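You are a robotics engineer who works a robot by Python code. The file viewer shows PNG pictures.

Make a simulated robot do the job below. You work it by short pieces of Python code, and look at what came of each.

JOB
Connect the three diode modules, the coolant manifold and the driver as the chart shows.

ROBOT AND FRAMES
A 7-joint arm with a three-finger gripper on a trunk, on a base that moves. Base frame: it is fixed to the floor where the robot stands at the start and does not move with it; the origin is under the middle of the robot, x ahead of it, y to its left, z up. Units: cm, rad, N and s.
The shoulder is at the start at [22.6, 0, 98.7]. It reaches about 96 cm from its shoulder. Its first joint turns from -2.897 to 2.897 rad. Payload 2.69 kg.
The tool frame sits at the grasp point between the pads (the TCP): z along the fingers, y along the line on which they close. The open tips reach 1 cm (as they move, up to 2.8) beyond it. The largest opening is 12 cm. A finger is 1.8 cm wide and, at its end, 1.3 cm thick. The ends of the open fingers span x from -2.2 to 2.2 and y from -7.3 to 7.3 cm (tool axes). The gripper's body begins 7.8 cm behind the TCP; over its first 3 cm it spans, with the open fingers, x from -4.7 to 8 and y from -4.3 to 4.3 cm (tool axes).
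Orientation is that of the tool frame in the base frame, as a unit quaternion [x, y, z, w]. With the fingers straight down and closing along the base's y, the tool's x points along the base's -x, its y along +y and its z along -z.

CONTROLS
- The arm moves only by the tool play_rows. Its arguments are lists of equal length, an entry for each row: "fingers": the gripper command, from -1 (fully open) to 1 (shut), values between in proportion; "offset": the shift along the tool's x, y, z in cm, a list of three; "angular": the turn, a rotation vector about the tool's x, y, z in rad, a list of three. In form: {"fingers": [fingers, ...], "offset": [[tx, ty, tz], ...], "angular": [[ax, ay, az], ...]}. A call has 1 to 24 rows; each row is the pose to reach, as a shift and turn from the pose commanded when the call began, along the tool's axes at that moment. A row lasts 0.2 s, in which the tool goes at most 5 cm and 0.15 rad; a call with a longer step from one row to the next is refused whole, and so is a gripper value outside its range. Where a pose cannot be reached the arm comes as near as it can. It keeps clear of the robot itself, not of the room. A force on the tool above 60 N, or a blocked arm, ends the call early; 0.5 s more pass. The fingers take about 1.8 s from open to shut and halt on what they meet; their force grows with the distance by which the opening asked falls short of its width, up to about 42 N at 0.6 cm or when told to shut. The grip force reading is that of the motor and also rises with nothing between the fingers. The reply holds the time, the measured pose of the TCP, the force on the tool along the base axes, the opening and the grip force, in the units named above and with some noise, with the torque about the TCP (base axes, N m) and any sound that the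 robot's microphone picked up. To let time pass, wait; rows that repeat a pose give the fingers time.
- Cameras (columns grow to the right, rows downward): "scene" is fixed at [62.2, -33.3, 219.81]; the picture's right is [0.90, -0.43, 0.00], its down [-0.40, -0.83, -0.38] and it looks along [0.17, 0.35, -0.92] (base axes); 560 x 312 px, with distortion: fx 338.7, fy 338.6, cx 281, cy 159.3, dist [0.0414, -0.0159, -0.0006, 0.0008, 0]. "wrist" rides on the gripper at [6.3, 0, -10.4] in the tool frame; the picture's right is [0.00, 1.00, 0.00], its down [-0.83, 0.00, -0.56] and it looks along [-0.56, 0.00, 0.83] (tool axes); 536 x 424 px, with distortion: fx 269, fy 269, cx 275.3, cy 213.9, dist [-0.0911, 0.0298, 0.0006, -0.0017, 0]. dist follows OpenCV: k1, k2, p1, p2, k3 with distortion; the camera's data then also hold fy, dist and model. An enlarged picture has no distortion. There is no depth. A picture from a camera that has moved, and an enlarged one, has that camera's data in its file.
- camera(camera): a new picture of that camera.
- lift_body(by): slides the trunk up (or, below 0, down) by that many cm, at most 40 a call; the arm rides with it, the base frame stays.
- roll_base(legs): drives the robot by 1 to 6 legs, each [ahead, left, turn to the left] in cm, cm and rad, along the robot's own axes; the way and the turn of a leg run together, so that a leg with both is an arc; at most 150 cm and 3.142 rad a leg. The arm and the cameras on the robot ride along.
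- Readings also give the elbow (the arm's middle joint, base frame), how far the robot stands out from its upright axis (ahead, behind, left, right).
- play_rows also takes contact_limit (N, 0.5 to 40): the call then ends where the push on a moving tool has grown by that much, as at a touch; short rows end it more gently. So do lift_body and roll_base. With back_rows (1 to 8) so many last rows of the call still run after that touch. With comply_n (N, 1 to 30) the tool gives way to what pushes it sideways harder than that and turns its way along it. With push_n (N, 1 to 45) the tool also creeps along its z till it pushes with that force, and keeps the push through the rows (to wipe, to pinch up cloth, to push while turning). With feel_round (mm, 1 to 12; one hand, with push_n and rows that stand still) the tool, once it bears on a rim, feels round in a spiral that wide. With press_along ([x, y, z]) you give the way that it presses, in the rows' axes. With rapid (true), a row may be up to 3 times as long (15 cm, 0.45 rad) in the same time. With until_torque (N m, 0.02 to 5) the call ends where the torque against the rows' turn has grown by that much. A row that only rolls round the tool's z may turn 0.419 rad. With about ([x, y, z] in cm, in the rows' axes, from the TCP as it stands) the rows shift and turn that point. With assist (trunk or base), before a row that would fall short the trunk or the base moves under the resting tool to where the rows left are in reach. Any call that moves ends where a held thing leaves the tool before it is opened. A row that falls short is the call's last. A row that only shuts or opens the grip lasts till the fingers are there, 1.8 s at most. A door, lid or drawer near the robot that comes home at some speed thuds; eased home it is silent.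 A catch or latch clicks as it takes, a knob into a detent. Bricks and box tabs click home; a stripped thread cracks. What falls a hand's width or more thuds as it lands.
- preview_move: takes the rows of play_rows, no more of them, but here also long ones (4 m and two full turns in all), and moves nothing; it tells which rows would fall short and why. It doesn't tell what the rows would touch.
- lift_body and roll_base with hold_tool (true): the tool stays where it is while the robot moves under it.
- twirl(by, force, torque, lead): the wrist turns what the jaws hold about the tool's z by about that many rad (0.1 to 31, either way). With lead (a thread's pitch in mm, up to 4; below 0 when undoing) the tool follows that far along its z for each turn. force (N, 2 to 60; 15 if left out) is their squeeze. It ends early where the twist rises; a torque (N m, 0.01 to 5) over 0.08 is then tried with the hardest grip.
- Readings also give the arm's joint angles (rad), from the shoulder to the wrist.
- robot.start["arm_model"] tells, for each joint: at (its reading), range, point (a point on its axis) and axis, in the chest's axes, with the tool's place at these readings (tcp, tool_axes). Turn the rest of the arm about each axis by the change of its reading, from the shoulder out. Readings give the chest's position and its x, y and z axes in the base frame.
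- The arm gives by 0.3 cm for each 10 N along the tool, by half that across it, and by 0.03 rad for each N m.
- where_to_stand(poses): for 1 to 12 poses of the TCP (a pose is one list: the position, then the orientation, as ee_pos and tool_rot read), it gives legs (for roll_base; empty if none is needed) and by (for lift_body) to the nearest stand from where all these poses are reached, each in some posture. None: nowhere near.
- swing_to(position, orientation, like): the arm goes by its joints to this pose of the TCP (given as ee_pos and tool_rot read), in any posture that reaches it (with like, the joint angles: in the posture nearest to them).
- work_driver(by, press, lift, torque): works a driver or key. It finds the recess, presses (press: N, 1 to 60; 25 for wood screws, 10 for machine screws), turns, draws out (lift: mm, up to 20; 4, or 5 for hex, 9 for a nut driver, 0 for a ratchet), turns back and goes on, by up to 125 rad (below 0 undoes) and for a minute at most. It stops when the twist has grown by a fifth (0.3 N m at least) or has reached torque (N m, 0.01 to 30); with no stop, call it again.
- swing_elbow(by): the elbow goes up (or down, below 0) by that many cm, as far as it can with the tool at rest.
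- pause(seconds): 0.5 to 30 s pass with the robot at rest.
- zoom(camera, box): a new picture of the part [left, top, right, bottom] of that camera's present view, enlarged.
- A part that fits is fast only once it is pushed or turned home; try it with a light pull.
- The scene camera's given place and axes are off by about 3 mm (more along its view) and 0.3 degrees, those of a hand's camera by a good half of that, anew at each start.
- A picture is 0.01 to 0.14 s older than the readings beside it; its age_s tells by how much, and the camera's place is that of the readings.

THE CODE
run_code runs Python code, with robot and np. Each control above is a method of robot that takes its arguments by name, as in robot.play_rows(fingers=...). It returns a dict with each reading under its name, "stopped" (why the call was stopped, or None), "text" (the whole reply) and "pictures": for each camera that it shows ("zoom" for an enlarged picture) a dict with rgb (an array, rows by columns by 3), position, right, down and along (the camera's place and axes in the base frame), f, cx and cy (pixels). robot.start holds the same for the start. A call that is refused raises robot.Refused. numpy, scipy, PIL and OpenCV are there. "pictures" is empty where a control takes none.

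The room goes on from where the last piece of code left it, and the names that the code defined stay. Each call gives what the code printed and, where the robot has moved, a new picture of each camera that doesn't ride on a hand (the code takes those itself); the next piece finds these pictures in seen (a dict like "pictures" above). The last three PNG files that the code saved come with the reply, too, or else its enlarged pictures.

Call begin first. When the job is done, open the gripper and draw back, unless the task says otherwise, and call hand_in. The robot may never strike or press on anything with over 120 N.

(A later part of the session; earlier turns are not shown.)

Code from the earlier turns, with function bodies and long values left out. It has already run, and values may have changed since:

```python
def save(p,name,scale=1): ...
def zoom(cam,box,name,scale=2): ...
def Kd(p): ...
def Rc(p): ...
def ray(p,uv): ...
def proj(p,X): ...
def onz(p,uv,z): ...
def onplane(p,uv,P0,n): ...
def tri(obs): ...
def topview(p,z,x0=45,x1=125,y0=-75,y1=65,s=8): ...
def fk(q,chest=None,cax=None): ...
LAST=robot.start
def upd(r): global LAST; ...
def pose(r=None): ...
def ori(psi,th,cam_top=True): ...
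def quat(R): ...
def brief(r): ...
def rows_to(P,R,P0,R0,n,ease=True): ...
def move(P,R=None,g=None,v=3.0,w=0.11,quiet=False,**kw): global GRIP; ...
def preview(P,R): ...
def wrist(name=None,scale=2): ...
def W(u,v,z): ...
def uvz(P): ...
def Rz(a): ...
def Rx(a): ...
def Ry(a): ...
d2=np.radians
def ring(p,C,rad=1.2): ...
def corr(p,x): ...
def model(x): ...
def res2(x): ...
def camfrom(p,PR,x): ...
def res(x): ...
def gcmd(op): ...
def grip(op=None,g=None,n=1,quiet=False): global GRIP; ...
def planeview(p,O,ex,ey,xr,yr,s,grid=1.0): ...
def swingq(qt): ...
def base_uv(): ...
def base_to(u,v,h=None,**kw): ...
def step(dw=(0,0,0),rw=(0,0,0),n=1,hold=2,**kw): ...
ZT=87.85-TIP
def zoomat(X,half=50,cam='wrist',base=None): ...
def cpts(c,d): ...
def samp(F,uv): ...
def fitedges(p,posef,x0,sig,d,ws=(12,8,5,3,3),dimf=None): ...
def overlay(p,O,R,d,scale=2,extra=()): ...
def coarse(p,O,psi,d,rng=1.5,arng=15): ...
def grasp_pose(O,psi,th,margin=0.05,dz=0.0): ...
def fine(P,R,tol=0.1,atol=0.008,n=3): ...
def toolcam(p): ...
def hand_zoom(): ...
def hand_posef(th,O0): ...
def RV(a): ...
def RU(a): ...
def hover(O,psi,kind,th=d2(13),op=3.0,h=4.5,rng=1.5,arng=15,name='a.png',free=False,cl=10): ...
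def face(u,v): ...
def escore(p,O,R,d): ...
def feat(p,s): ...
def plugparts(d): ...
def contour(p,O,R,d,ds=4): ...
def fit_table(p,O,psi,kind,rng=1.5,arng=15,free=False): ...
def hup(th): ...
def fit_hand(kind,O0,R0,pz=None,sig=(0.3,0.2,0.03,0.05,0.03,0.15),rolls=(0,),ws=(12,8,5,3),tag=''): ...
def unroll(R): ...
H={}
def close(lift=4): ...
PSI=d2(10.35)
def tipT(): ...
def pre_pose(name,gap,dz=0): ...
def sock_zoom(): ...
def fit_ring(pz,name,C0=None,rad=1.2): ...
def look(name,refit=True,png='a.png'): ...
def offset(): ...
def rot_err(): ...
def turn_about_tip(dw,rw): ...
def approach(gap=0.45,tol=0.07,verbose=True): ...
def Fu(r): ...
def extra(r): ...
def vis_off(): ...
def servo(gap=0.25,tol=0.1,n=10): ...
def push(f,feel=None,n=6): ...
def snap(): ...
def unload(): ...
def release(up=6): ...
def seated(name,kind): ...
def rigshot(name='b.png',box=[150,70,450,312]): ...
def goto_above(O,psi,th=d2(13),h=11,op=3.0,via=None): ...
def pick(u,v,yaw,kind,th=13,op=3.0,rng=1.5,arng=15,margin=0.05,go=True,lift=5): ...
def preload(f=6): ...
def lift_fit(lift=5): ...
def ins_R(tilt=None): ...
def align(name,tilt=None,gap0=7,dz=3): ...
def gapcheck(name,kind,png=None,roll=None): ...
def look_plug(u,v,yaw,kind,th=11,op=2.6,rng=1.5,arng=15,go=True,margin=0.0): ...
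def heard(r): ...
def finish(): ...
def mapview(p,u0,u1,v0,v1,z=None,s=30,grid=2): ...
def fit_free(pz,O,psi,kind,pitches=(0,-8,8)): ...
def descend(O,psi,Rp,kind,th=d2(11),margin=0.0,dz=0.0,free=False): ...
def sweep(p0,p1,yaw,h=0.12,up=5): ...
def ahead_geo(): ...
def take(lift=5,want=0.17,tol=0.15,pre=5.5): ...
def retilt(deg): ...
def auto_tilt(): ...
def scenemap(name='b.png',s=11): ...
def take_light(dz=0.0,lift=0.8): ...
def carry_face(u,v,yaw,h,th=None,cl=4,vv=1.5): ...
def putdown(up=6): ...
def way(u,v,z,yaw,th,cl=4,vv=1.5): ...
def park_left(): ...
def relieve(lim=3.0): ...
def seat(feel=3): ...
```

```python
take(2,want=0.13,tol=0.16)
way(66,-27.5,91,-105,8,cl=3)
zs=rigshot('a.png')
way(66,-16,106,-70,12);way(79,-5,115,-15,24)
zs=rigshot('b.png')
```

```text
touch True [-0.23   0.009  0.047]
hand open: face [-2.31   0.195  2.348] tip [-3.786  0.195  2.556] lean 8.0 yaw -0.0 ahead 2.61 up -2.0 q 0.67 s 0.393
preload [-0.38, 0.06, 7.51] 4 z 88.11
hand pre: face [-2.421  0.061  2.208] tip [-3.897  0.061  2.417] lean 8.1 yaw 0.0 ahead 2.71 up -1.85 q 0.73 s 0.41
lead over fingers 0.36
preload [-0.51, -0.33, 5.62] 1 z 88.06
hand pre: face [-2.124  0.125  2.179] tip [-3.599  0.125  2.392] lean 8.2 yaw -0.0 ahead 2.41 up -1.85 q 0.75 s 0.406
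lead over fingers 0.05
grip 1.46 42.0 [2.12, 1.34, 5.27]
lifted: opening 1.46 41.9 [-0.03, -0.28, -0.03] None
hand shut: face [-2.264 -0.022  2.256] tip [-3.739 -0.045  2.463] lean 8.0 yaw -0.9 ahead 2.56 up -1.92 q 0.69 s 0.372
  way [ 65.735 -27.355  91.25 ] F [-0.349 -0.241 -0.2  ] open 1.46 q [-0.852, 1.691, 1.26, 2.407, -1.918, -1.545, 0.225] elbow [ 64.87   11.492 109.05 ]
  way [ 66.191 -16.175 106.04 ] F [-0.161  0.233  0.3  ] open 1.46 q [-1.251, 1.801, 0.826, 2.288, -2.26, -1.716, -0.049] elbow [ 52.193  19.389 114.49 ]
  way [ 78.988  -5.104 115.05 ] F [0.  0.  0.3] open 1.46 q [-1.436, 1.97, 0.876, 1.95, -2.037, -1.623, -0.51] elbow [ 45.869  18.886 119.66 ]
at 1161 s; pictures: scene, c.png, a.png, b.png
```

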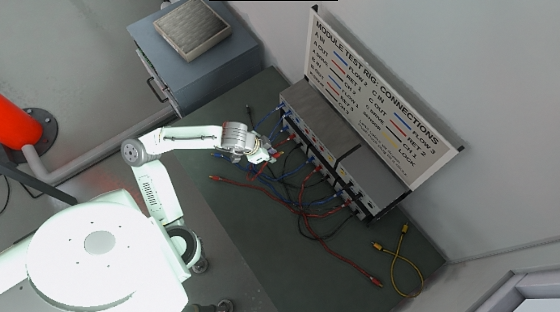

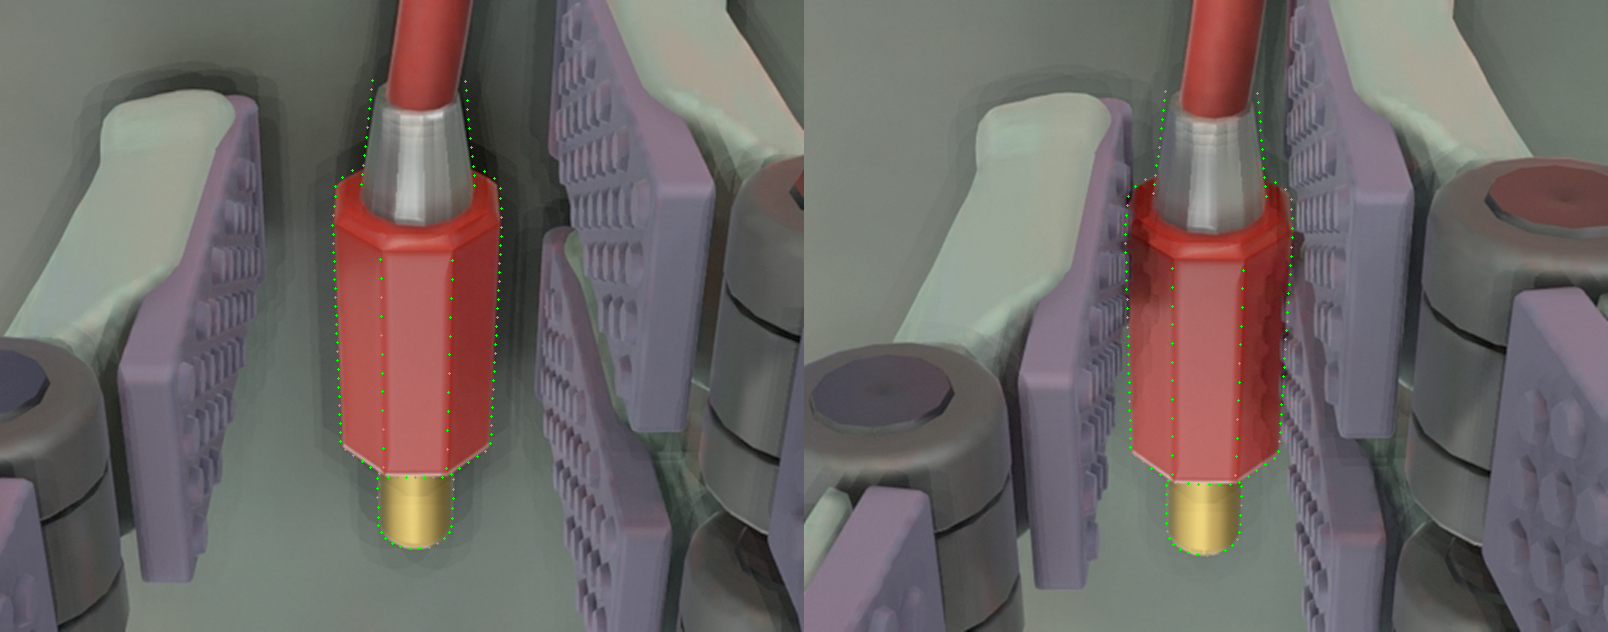

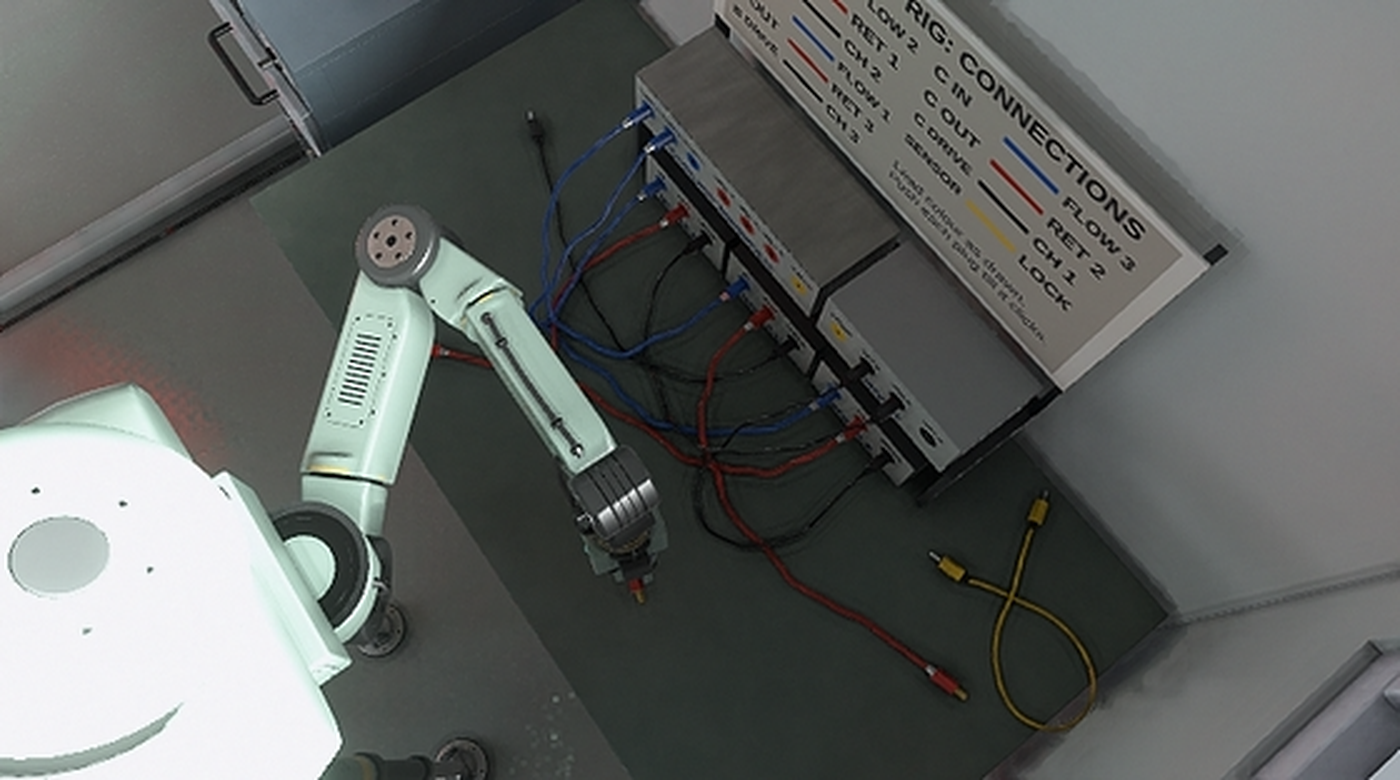

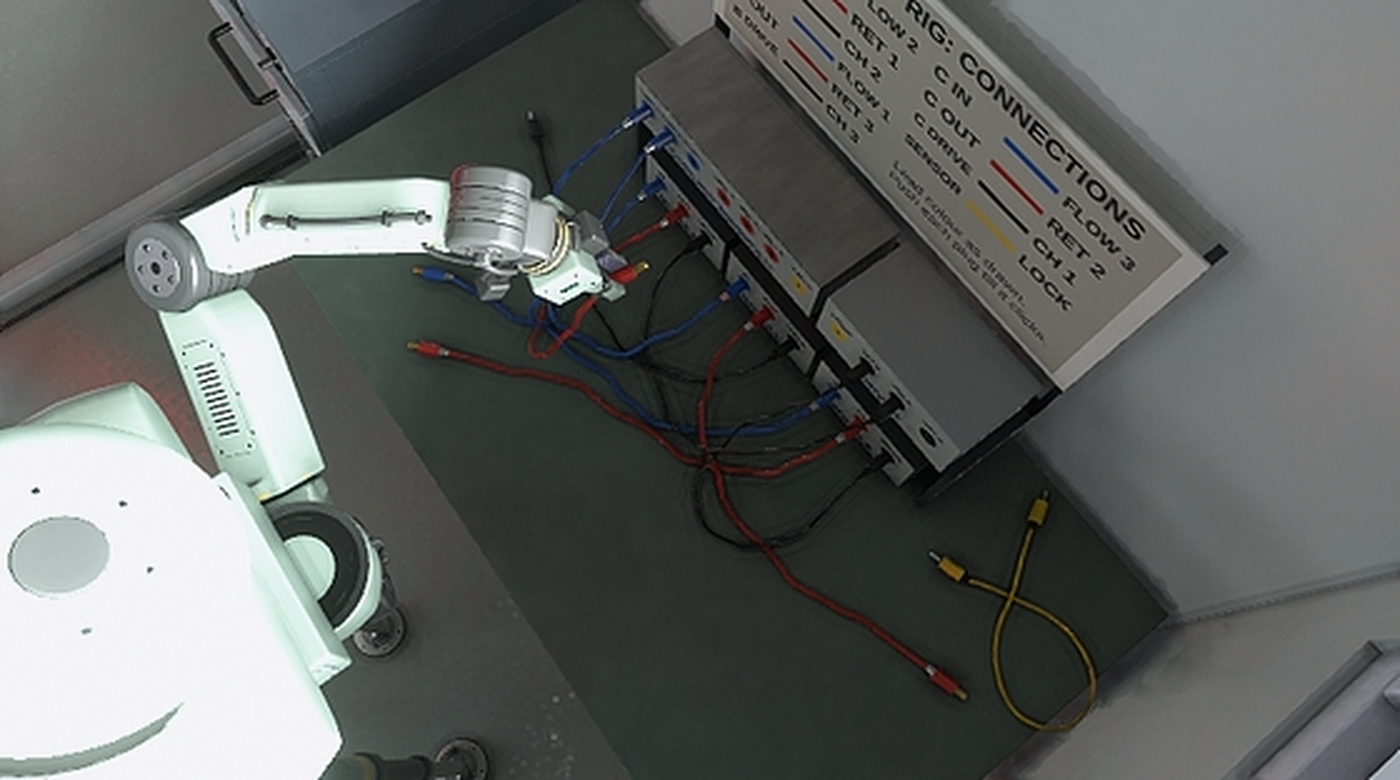

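```python
try:
    align('RET1',None,gap0=5,dz=4)
except RuntimeError as e:
    print('ERR',e)
```

```text
q [-1.059, 1.972, 1.304, 1.496, -1.89, -1.731, -0.562] elbow [ 58.031  13.839 118.5  ] open 1.46
hand now: face [-2.251 -0.053  2.257] tip [-3.727 -0.096  2.46 ] lean 7.8 yaw -1.7 ahead 2.54 up -1.93 q 0.65 s 0.36
RET1 hole-tip (u,v,z) [ 2.707 -0.162  0.055] ring q 0.83 ring-map [-0.015 -0.09  -0.019] axis [ 1.    -0.009  0.   ]
  vis [ 2.568 -0.163  0.164] 0.83
  vis [1.965 0.036 0.051] 1.0
  vis [ 1.369 -0.101  0.028] 0.93
  vis [ 0.827 -0.02   0.029] 0.85
  vis [ 0.426 -0.08   0.038] 0.74
  vis [ 0.276  0.021 -0.07 ] 0.69
at 1172 s; pictures: scene, a.png, b.png
```

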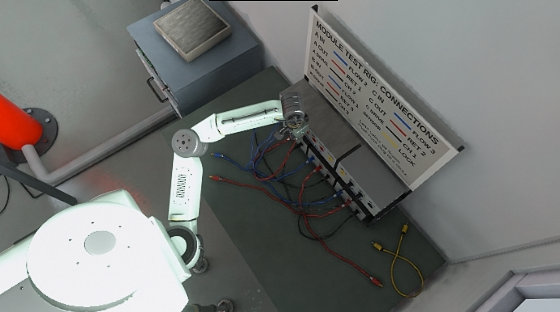

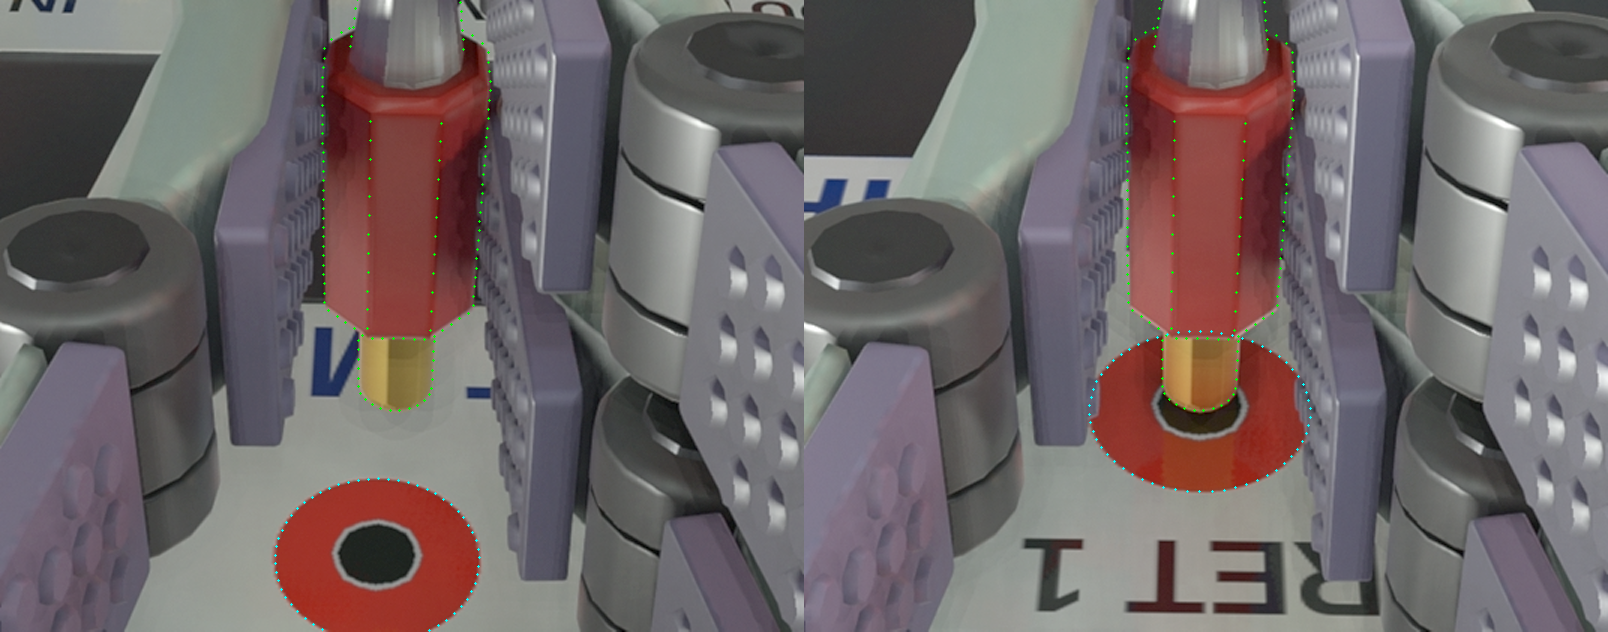

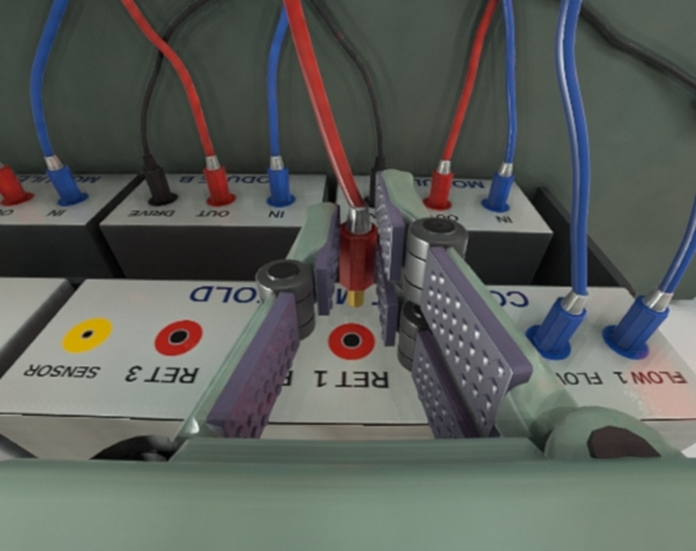

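```python
print(finish())
```

```text
push 11 [-0.807  0.069 -0.137] [-4.667  0.049  1.44 ] open 1.46 stopped in row 6: it sank and bears again, or is held from two sides; the commanded pose is now the measured one the tool went since the first touch: [0.6, 0.14, 0.14] | stopped in row 6: it sank and bears again, or is held from two sides; the commanded pose is now the measured one
push 16 [-0.842 -0.018 -0.074] [-11.573  -0.58   -0.93 ] open 1.46 None 
push 20 [-1.074  0.106 -0.194] [-16.175  -0.899  -1.26 ] open 1.46 None heard: snap
SNAP torque [-0.005  0.306  0.01 ]
unloaded [-3.985 -0.726 -0.16 ]
open 2.73 

RET1 gap 0.04 ring q 0.77 plug q 0.66
True
at 1189 s; pictures: scene, c.png, a.png
```

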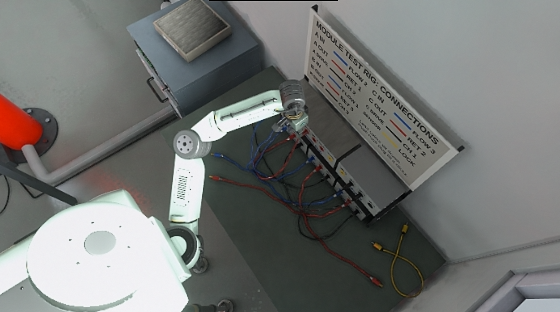

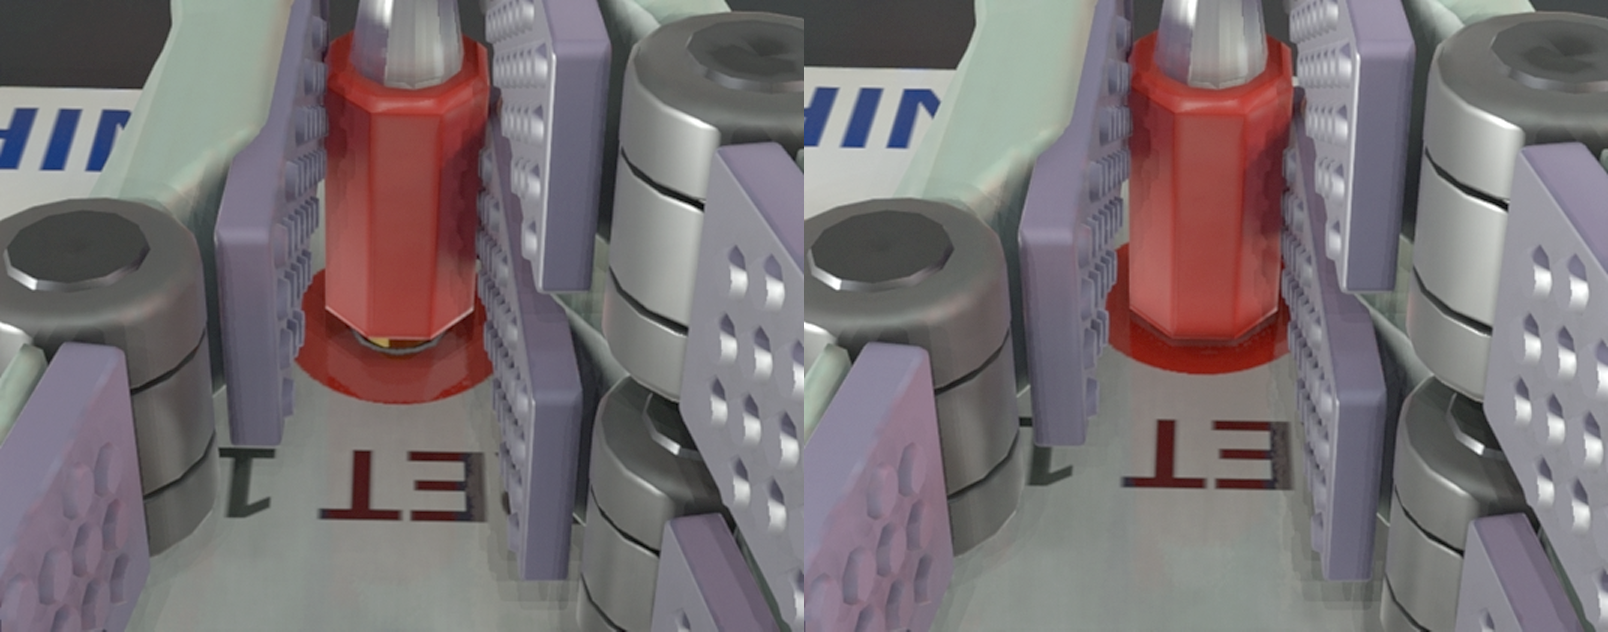

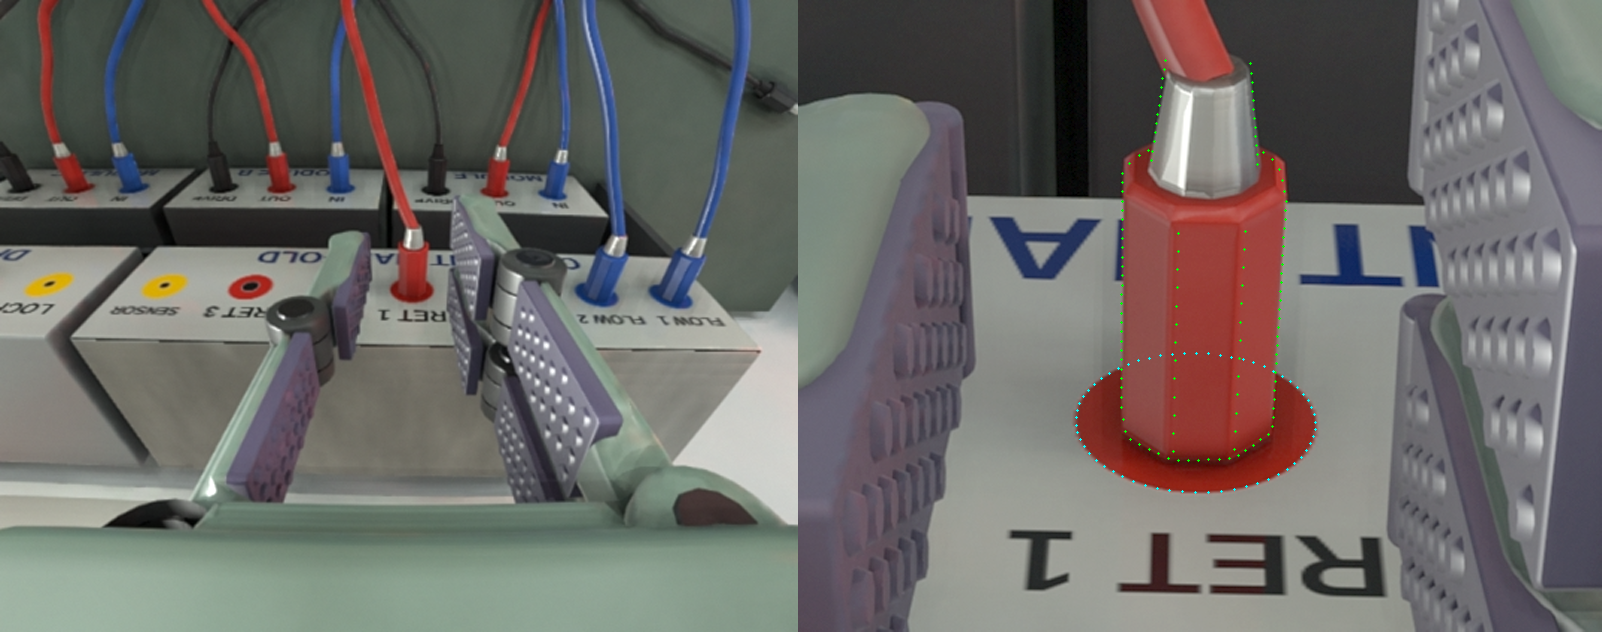

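```python
r=move(W(78,-1,120),ori(PSI,d2(25),False),contact_limit=6)
r=move(W(62,30,118),ori(PSI,d2(10),False),contact_limit=6)
scenemap()
```

```text
t=1195.8 p=[76.75, 13.41, 120.09] F=[-0.1, -0.2, -0.5] open=2.73 g=0.0 q=[-1.422, 1.972, 0.764, 1.838, -1.957, -1.813, -0.691] el=[41.97, 26.42, 119.94]
  joints allow a turn about the tool's z of: [3.665, 0.0]
  err 0.42 cm 0.005 rad
t=1208.6 p=[57.87, 38.25, 118.36] F=[0.5, 0.8, 0.2] open=2.73 g=0.1 q=[-1.864, 1.939, 0.923, 1.45, -1.976, -2.023, 0.14] el=[27.91, 25.27, 118.63]
  out of reach, approached as far as the arm can: row 11 (row 11: the arm would meet the robot's body; short by 1.5 cm and 0.017 rad) | joints allow a turn about the tool's z of: [2.793, 0.0]
  err 3.32 cm 0.024 rad
at 1209 s; pictures: scene, b.png
```

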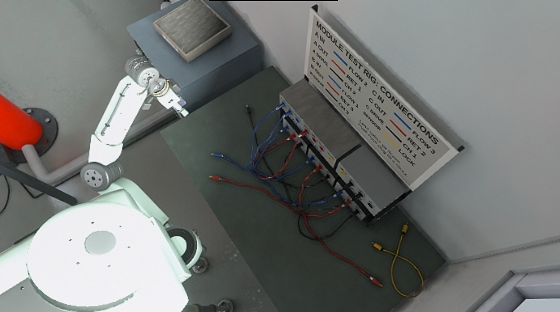

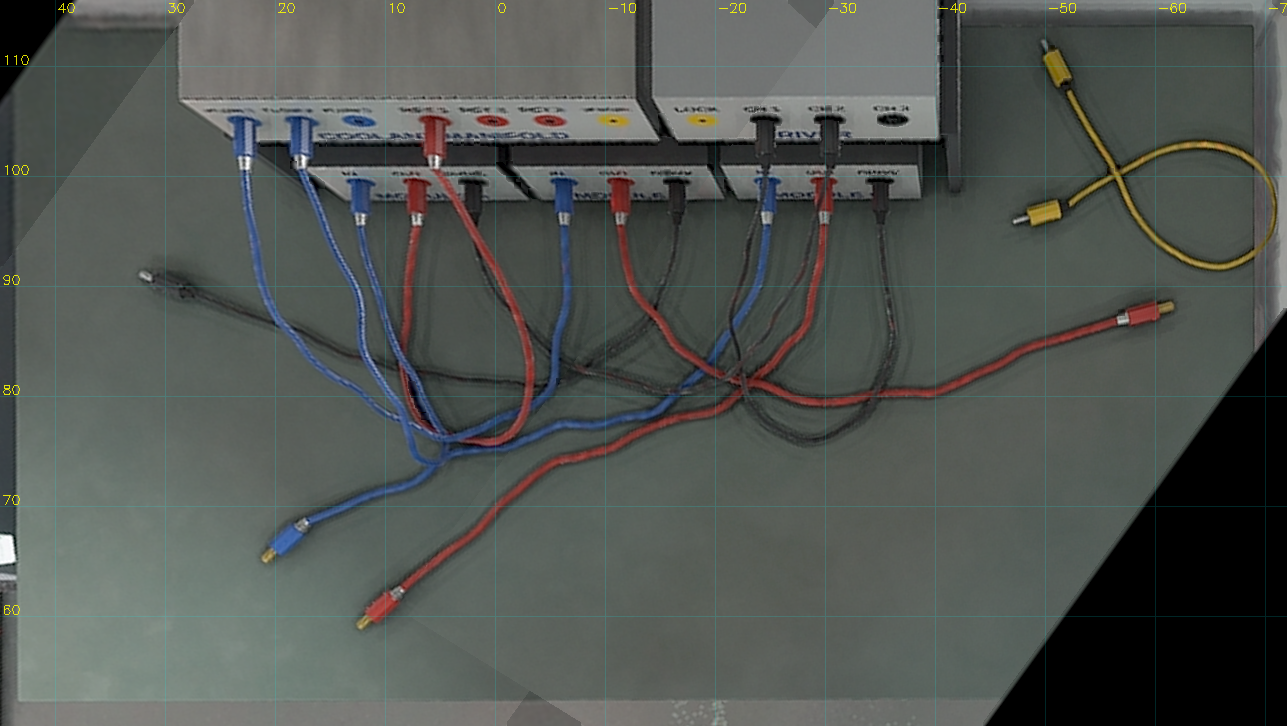

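```python
r=move(W(76,8,122),ori(PSI,d2(15),False),contact_limit=6,quiet=True)
base_to(19,-27)
r=move(W(80,-35,118),ori(PSI+d2(-30),d2(10),False),quiet=True)
r=move(W(84,-55,110),ori(PSI+d2(-70),d2(8),False),quiet=True)
print(r['joint angles'],uvz(r['elbow']))
look_plug(88,-60.3,-78,'red',th=8,margin=0.1)
```

```text
t=1212.9 p=[64.73, 30.66, 119.91] F=[0.7, -0.2, 0.0] open=2.73 g=0.0 q=[-1.733, 1.965, 0.859, 1.56, -2.023, -2.0, -0.14] el=[31.94, 25.81, 119.65]
  out of reach, approached as far as the arm can: row 4 (row 4: the arm would meet the robot's body; short by 1.3 cm and 0.0 rad) | joints allow a turn about the tool's z of: [3.142, 0.0]
  err 12.72 cm 0.036 rad
t=1214.8 p=[71.08, 17.03, 119.91] F=[-0.3, -0.8, 0.4] open=2.73 g=0.1 q=[-1.735, 1.963, 0.857, 1.562, -2.023, -2.0, -0.14] el=[38.4, 11.99, 119.89]
  base (array([ 19.533, -27.192]), 0.167) tool [ 72.983   3.983 119.91 ]
[-0.354, 1.991, 1.19, 1.571, -2.005, -1.777, -0.164] [ 73.742 -19.638 119.59 ]
above: q [-0.286, 1.829, 1.347, 1.585, -1.834, -1.648, -0.005] elbow [ 76.306 -21.458 113.72 ]
red face [ 88.096 -59.803  86.203] yaw(rel) -75.2 pitch -0.0 roll 7.2 q 0.69 s 0.388
at 1225 s; pictures: scene, b.png
```

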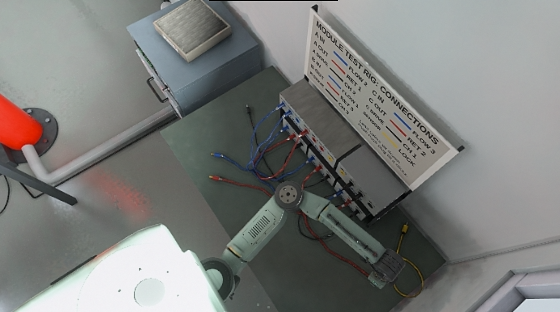

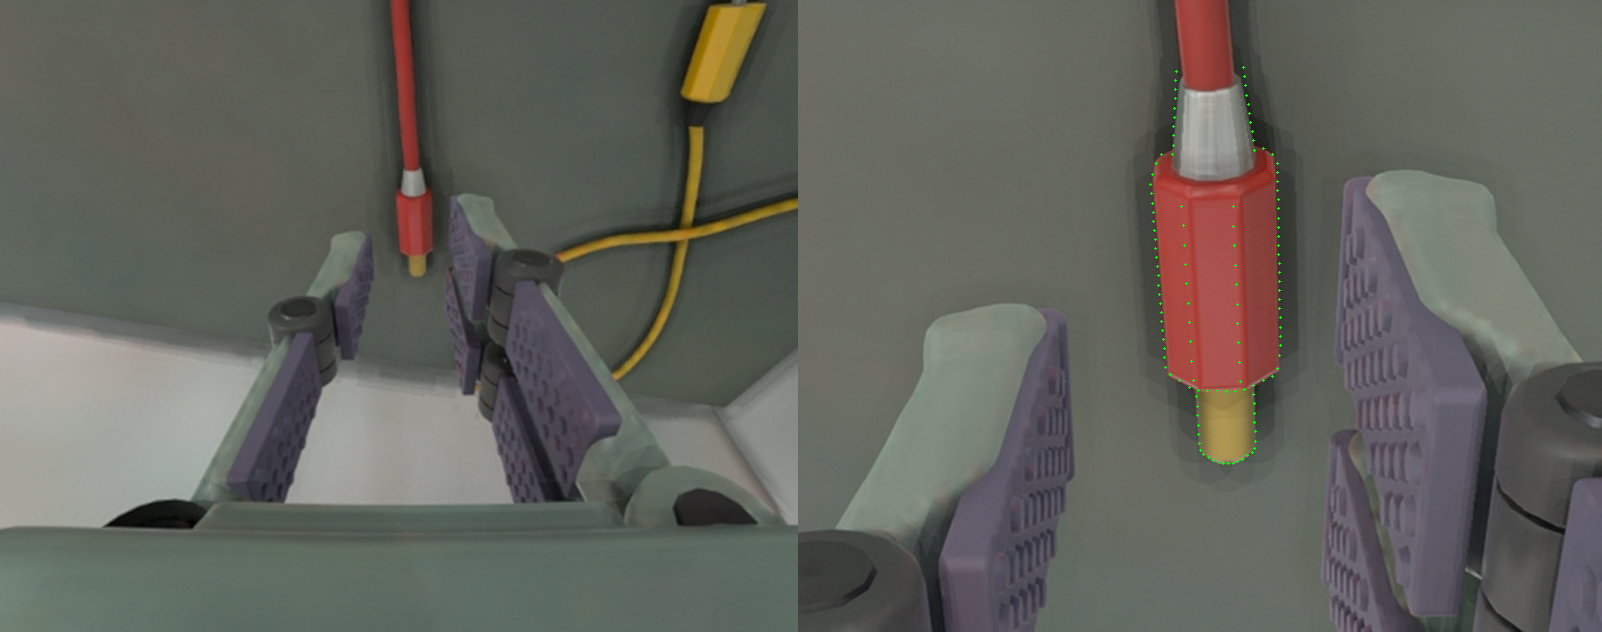

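```python
take(2.5,want=0.18,tol=0.16)
print(LAST['joint angles'],uvz(LAST['elbow']))
```

```text
touch True [-0.002 -0.246  0.097]
hand open: face [-2.136 -0.001  2.286] tip [-3.611  0.002  2.5  ] lean 8.3 yaw 0.1 ahead 2.44 up -1.96 q 0.76 s 0.386
preload [0.24, -0.28, 6.13] 6 z 88.12
hand pre: face [-2.265  0.061  2.231] tip [-3.739  0.064  2.449] lean 8.4 yaw 0.1 ahead 2.57 up -1.87 q 0.79 s 0.391
lead over fingers 0.19
grip 1.46 42.5 [0.88, 0.78, 4.79]
lifted: opening 1.46 42.2 [-0.16, 0.06, -0.26] None
hand shut: face [-2.387 -0.02   2.295] tip [-3.864 -0.042  2.491] lean 7.6 yaw -0.9 ahead 2.67 up -1.96 q 0.72 s 0.361
[-0.33, 1.716, 1.454, 1.702, -1.717, -1.529, -0.082] [ 76.92  -19.324 109.58 ]
at 1241 s; pictures: scene, a.png, c.png
```

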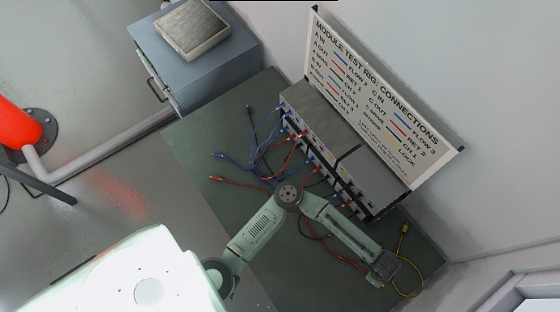

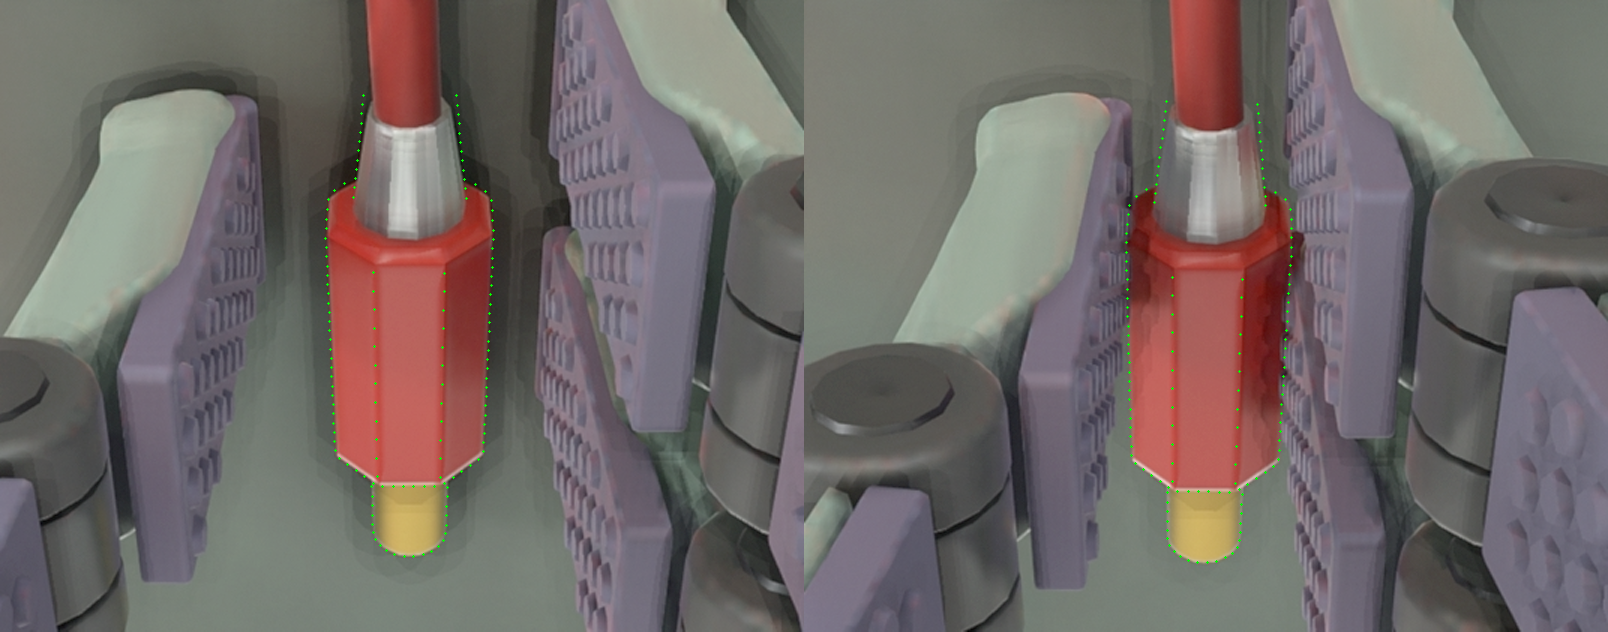

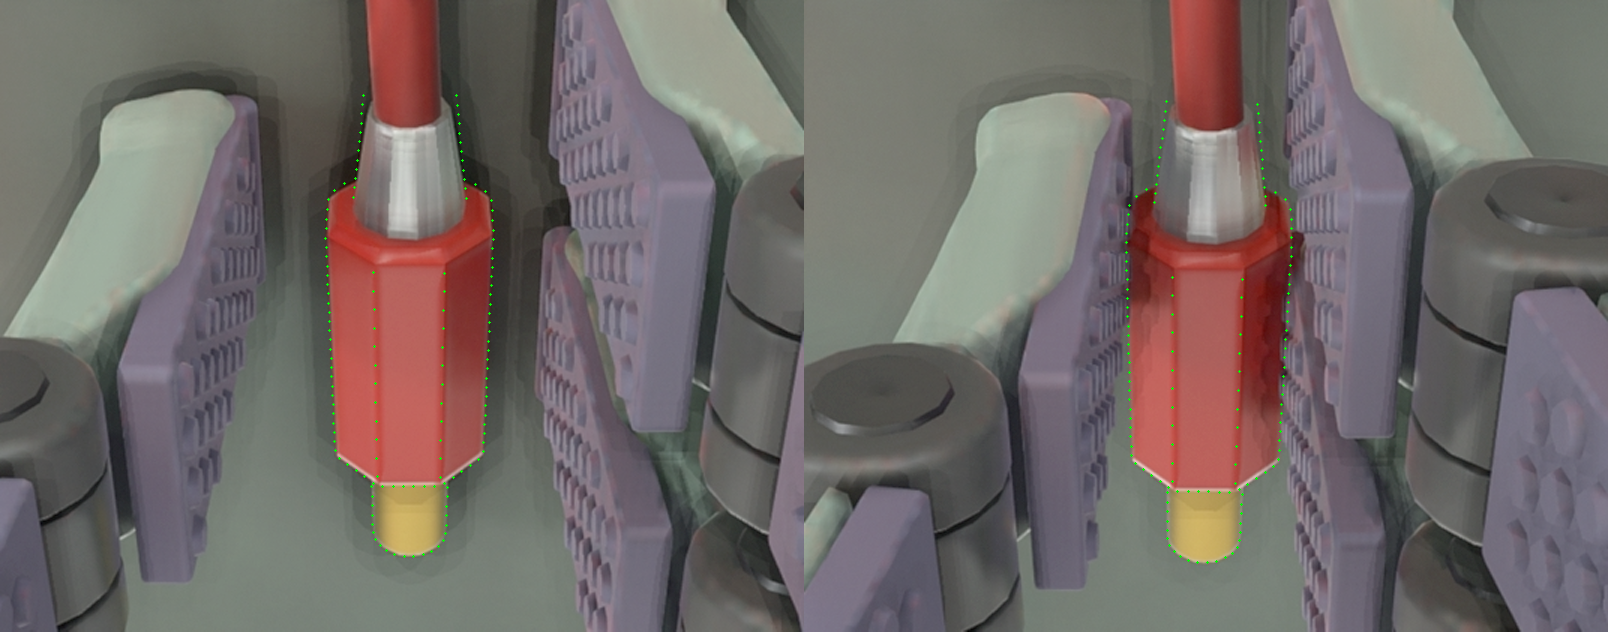

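```python
carry_face(81,-54,-85,2.5)
r=base_to(10,-20,contact_limit=6)
print(Fu(LAST),LAST['opening'])
R=pose()[1]
for (u,v,yaw) in ((66,-38,-95),(64,-28,-90),(64,-22,-80)):
    Rr=ori(PSI+d2(yaw),d2(8),False);P=W(u,v,ZT+3.3)-Rr@H['O']
    print((u,v,yaw),preview(P,Rr)[:300])
w=wrist('a.png')
```

```text
at [ 81.108 -54.185  88.755] F [-0.626 -0.089 -0.3  ] open 1.46
t=1247.5 p=[78.14, -30.83, 90.76] F=[0.0, 0.3, -0.8] open=1.46 g=42.2 q=[-0.531, 1.709, 1.386, 2.002, -1.77, -1.538, -0.031] el=[65.51, 6.07, 109.17]
  base (array([ 10.128, -19.964]), 0.167) tool [ 71.33  -44.367  90.76 ]
[ 0.054  0.295 -0.8  ] 1.46
(66, -38, -95) every row is in reach
(64, -28, -90) every row is in reach
(64, -22, -80) every row is in reach
at 1248 s; pictures: scene, a.png
```

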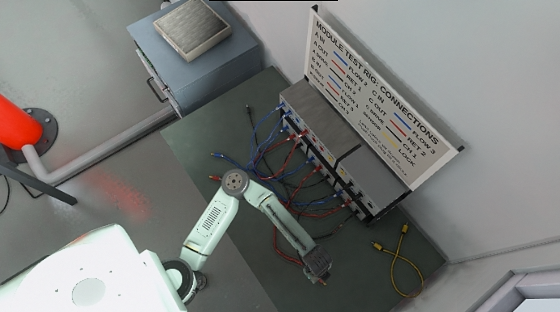

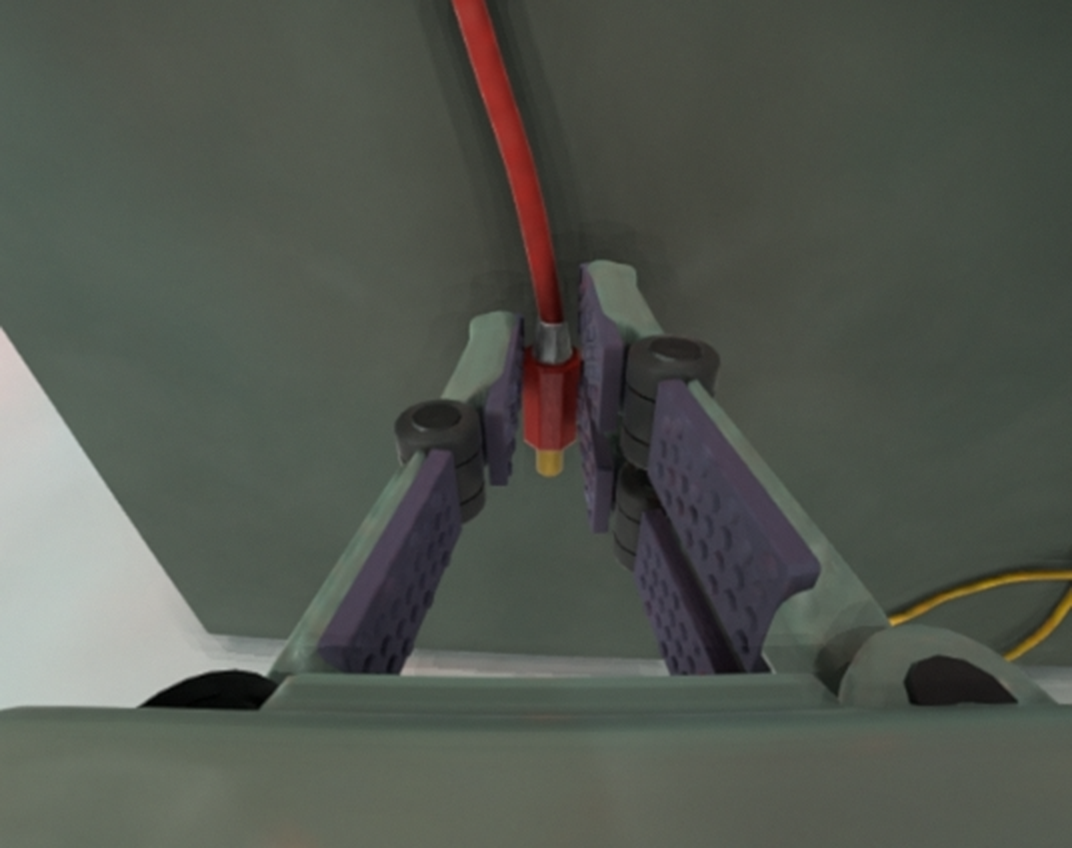

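```python
carry_face(66,-38,-95,2.5)
carry_face(63,-29,-95,3)
carry_face(63,-23,-85,6)
z=robot.zoom(camera='scene',box=[210,120,400,290])['pictures']['zoom'];save(z,'b.png',1.0)
w=wrist('a.png')
```

```text
at [ 66.05  -38.037  88.928] F [ 0.295 -0.054 -0.1  ] open 1.46
  at [ 63.053 -28.936  89.259] F [-0.125  0.429 -1.3  ] open 1.46
  at [ 63.024 -23.149  92.007] F [-0.465 -0.322  0.   ] open 1.46
at 1259 s; pictures: scene, b.png, a.png
```

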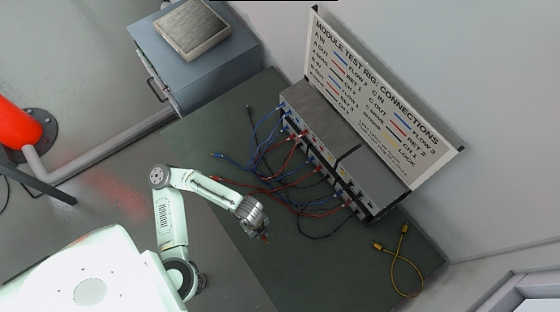

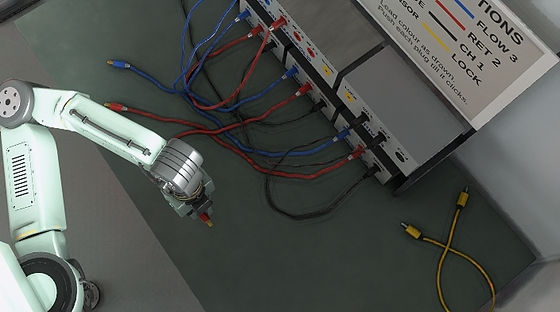

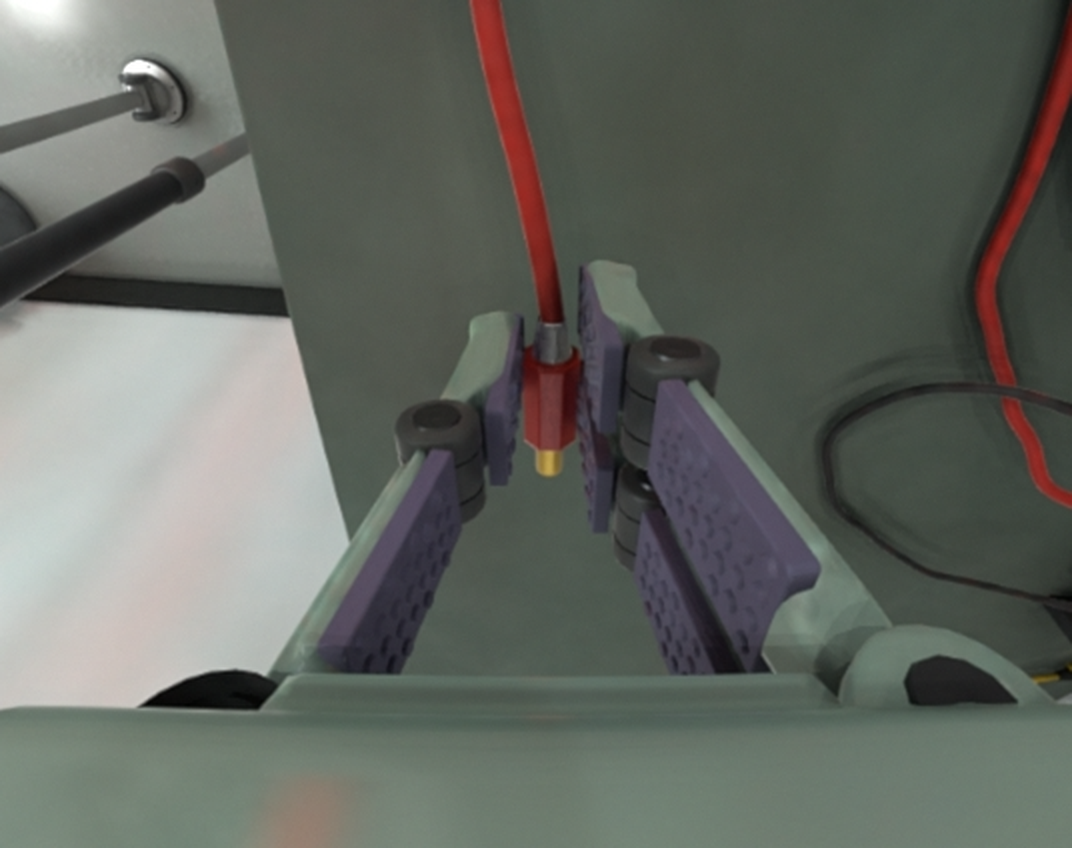

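```python
way(65,-19,101,-70,14)
way(70,-16,110,-45,20)
way(77,-13,115,-15,24)
z=robot.zoom(camera='scene',box=[210,100,400,270])['pictures']['zoom'];save(z,'b.png',1.5)
w=wrist('a.png')
```

```text
way [ 64.925 -18.821 100.99 ] F [-0.51  -0.009 -0.5  ] open 1.46 q [-1.332, 1.665, 0.96, 2.257, -2.093, -1.723, 0.15] elbow [ 44.204  13.386 108.74 ]
  way [ 69.925 -15.881 110.26 ] F [ 0.438 -0.385  0.7  ] open 1.46 q [-1.363, 1.81, 0.866, 2.032, -2.112, -1.696, -0.117] elbow [ 43.014  12.546 113.89 ]
  way [ 76.918 -13.102 114.93 ] F [-0.411 -0.027  0.4  ] open 1.46 q [-1.316, 1.951, 0.922, 1.847, -1.962, -1.663, -0.499] elbow [ 44.149  10.692 118.66 ]
at 1272 s; pictures: scene, b.png, a.png
```

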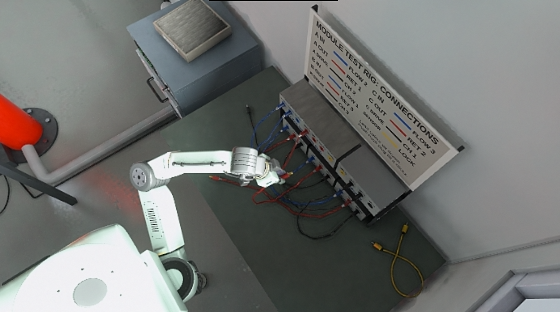

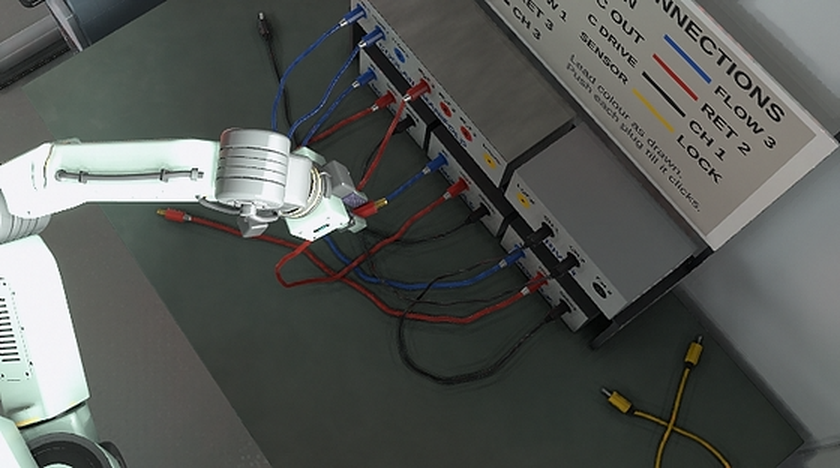

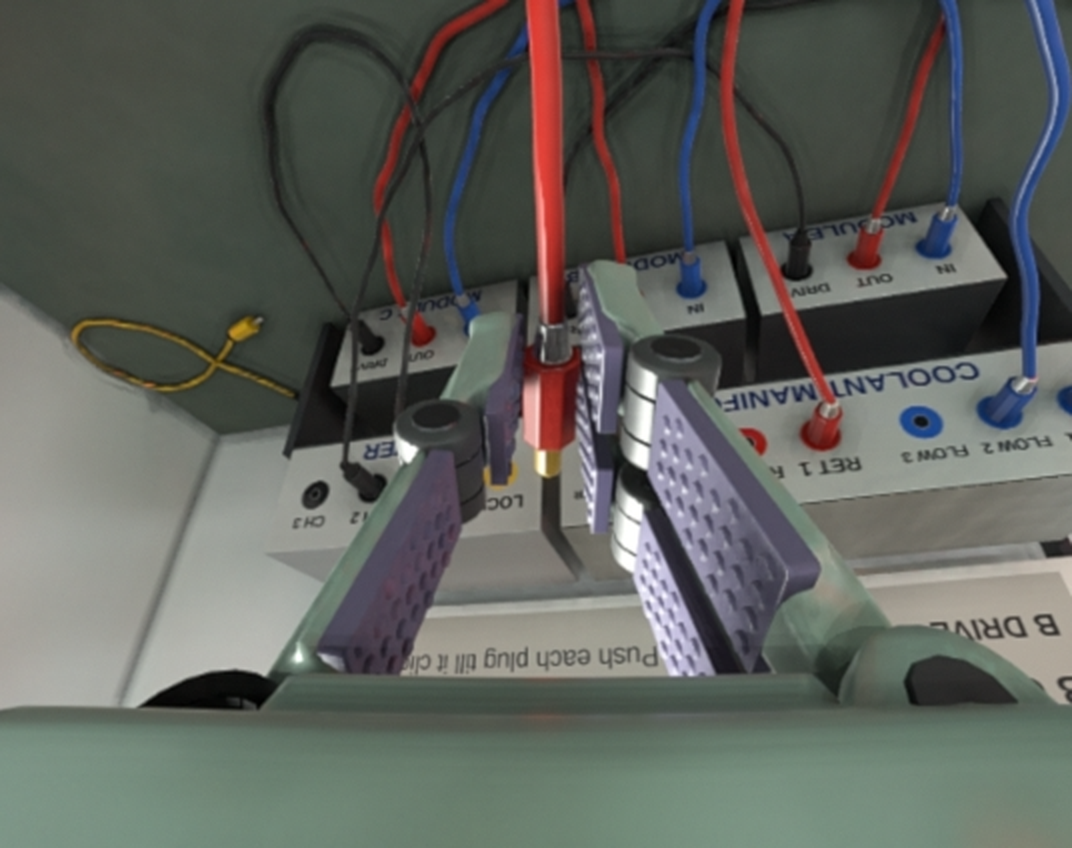

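```python
r=base_to(16,-18,contact_limit=6)
try:
    align('RET3',None,gap0=5,dz=4)
except RuntimeError as e:
    print('ERR',e)
```

```text
t=1274.6 p=[83.17, 4.13, 114.77] F=[-0.5, -0.2, -0.3] open=1.46 g=41.8 q=[-1.316, 1.951, 0.92, 1.847, -1.962, -1.662, -0.499] el=[46.6, 20.89, 118.99]
  base (array([ 15.709, -18.127]), 0.173) tool [ 82.559 -10.88  114.77 ]
q [-0.998, 1.993, 1.309, 1.494, -1.913, -1.733, -0.616] elbow [ 58.982   7.139 119.   ] open 1.46
hand now: face [-2.381 -0.043  2.298] tip [-3.857 -0.082  2.498] lean 7.7 yaw -1.5 ahead 2.67 up -1.96 q 0.65 s 0.369
RET3 hole-tip (u,v,z) [ 2.397 -0.075 -0.085] ring q 1.0 ring-map [-0.005 -0.139 -0.175] axis [ 1.    -0.01  -0.004]
  vis [ 2.257 -0.075  0.024] 1.0
  vis [ 1.643  0.018 -0.005] 1.0
  vis [ 0.992  0.025 -0.028] 0.82
  vis [0.414 0.013 0.056] 0.72
  vis [ 0.295  0.    -0.048] 0.7
at 1283 s; pictures: scene, a.png, b.png
```

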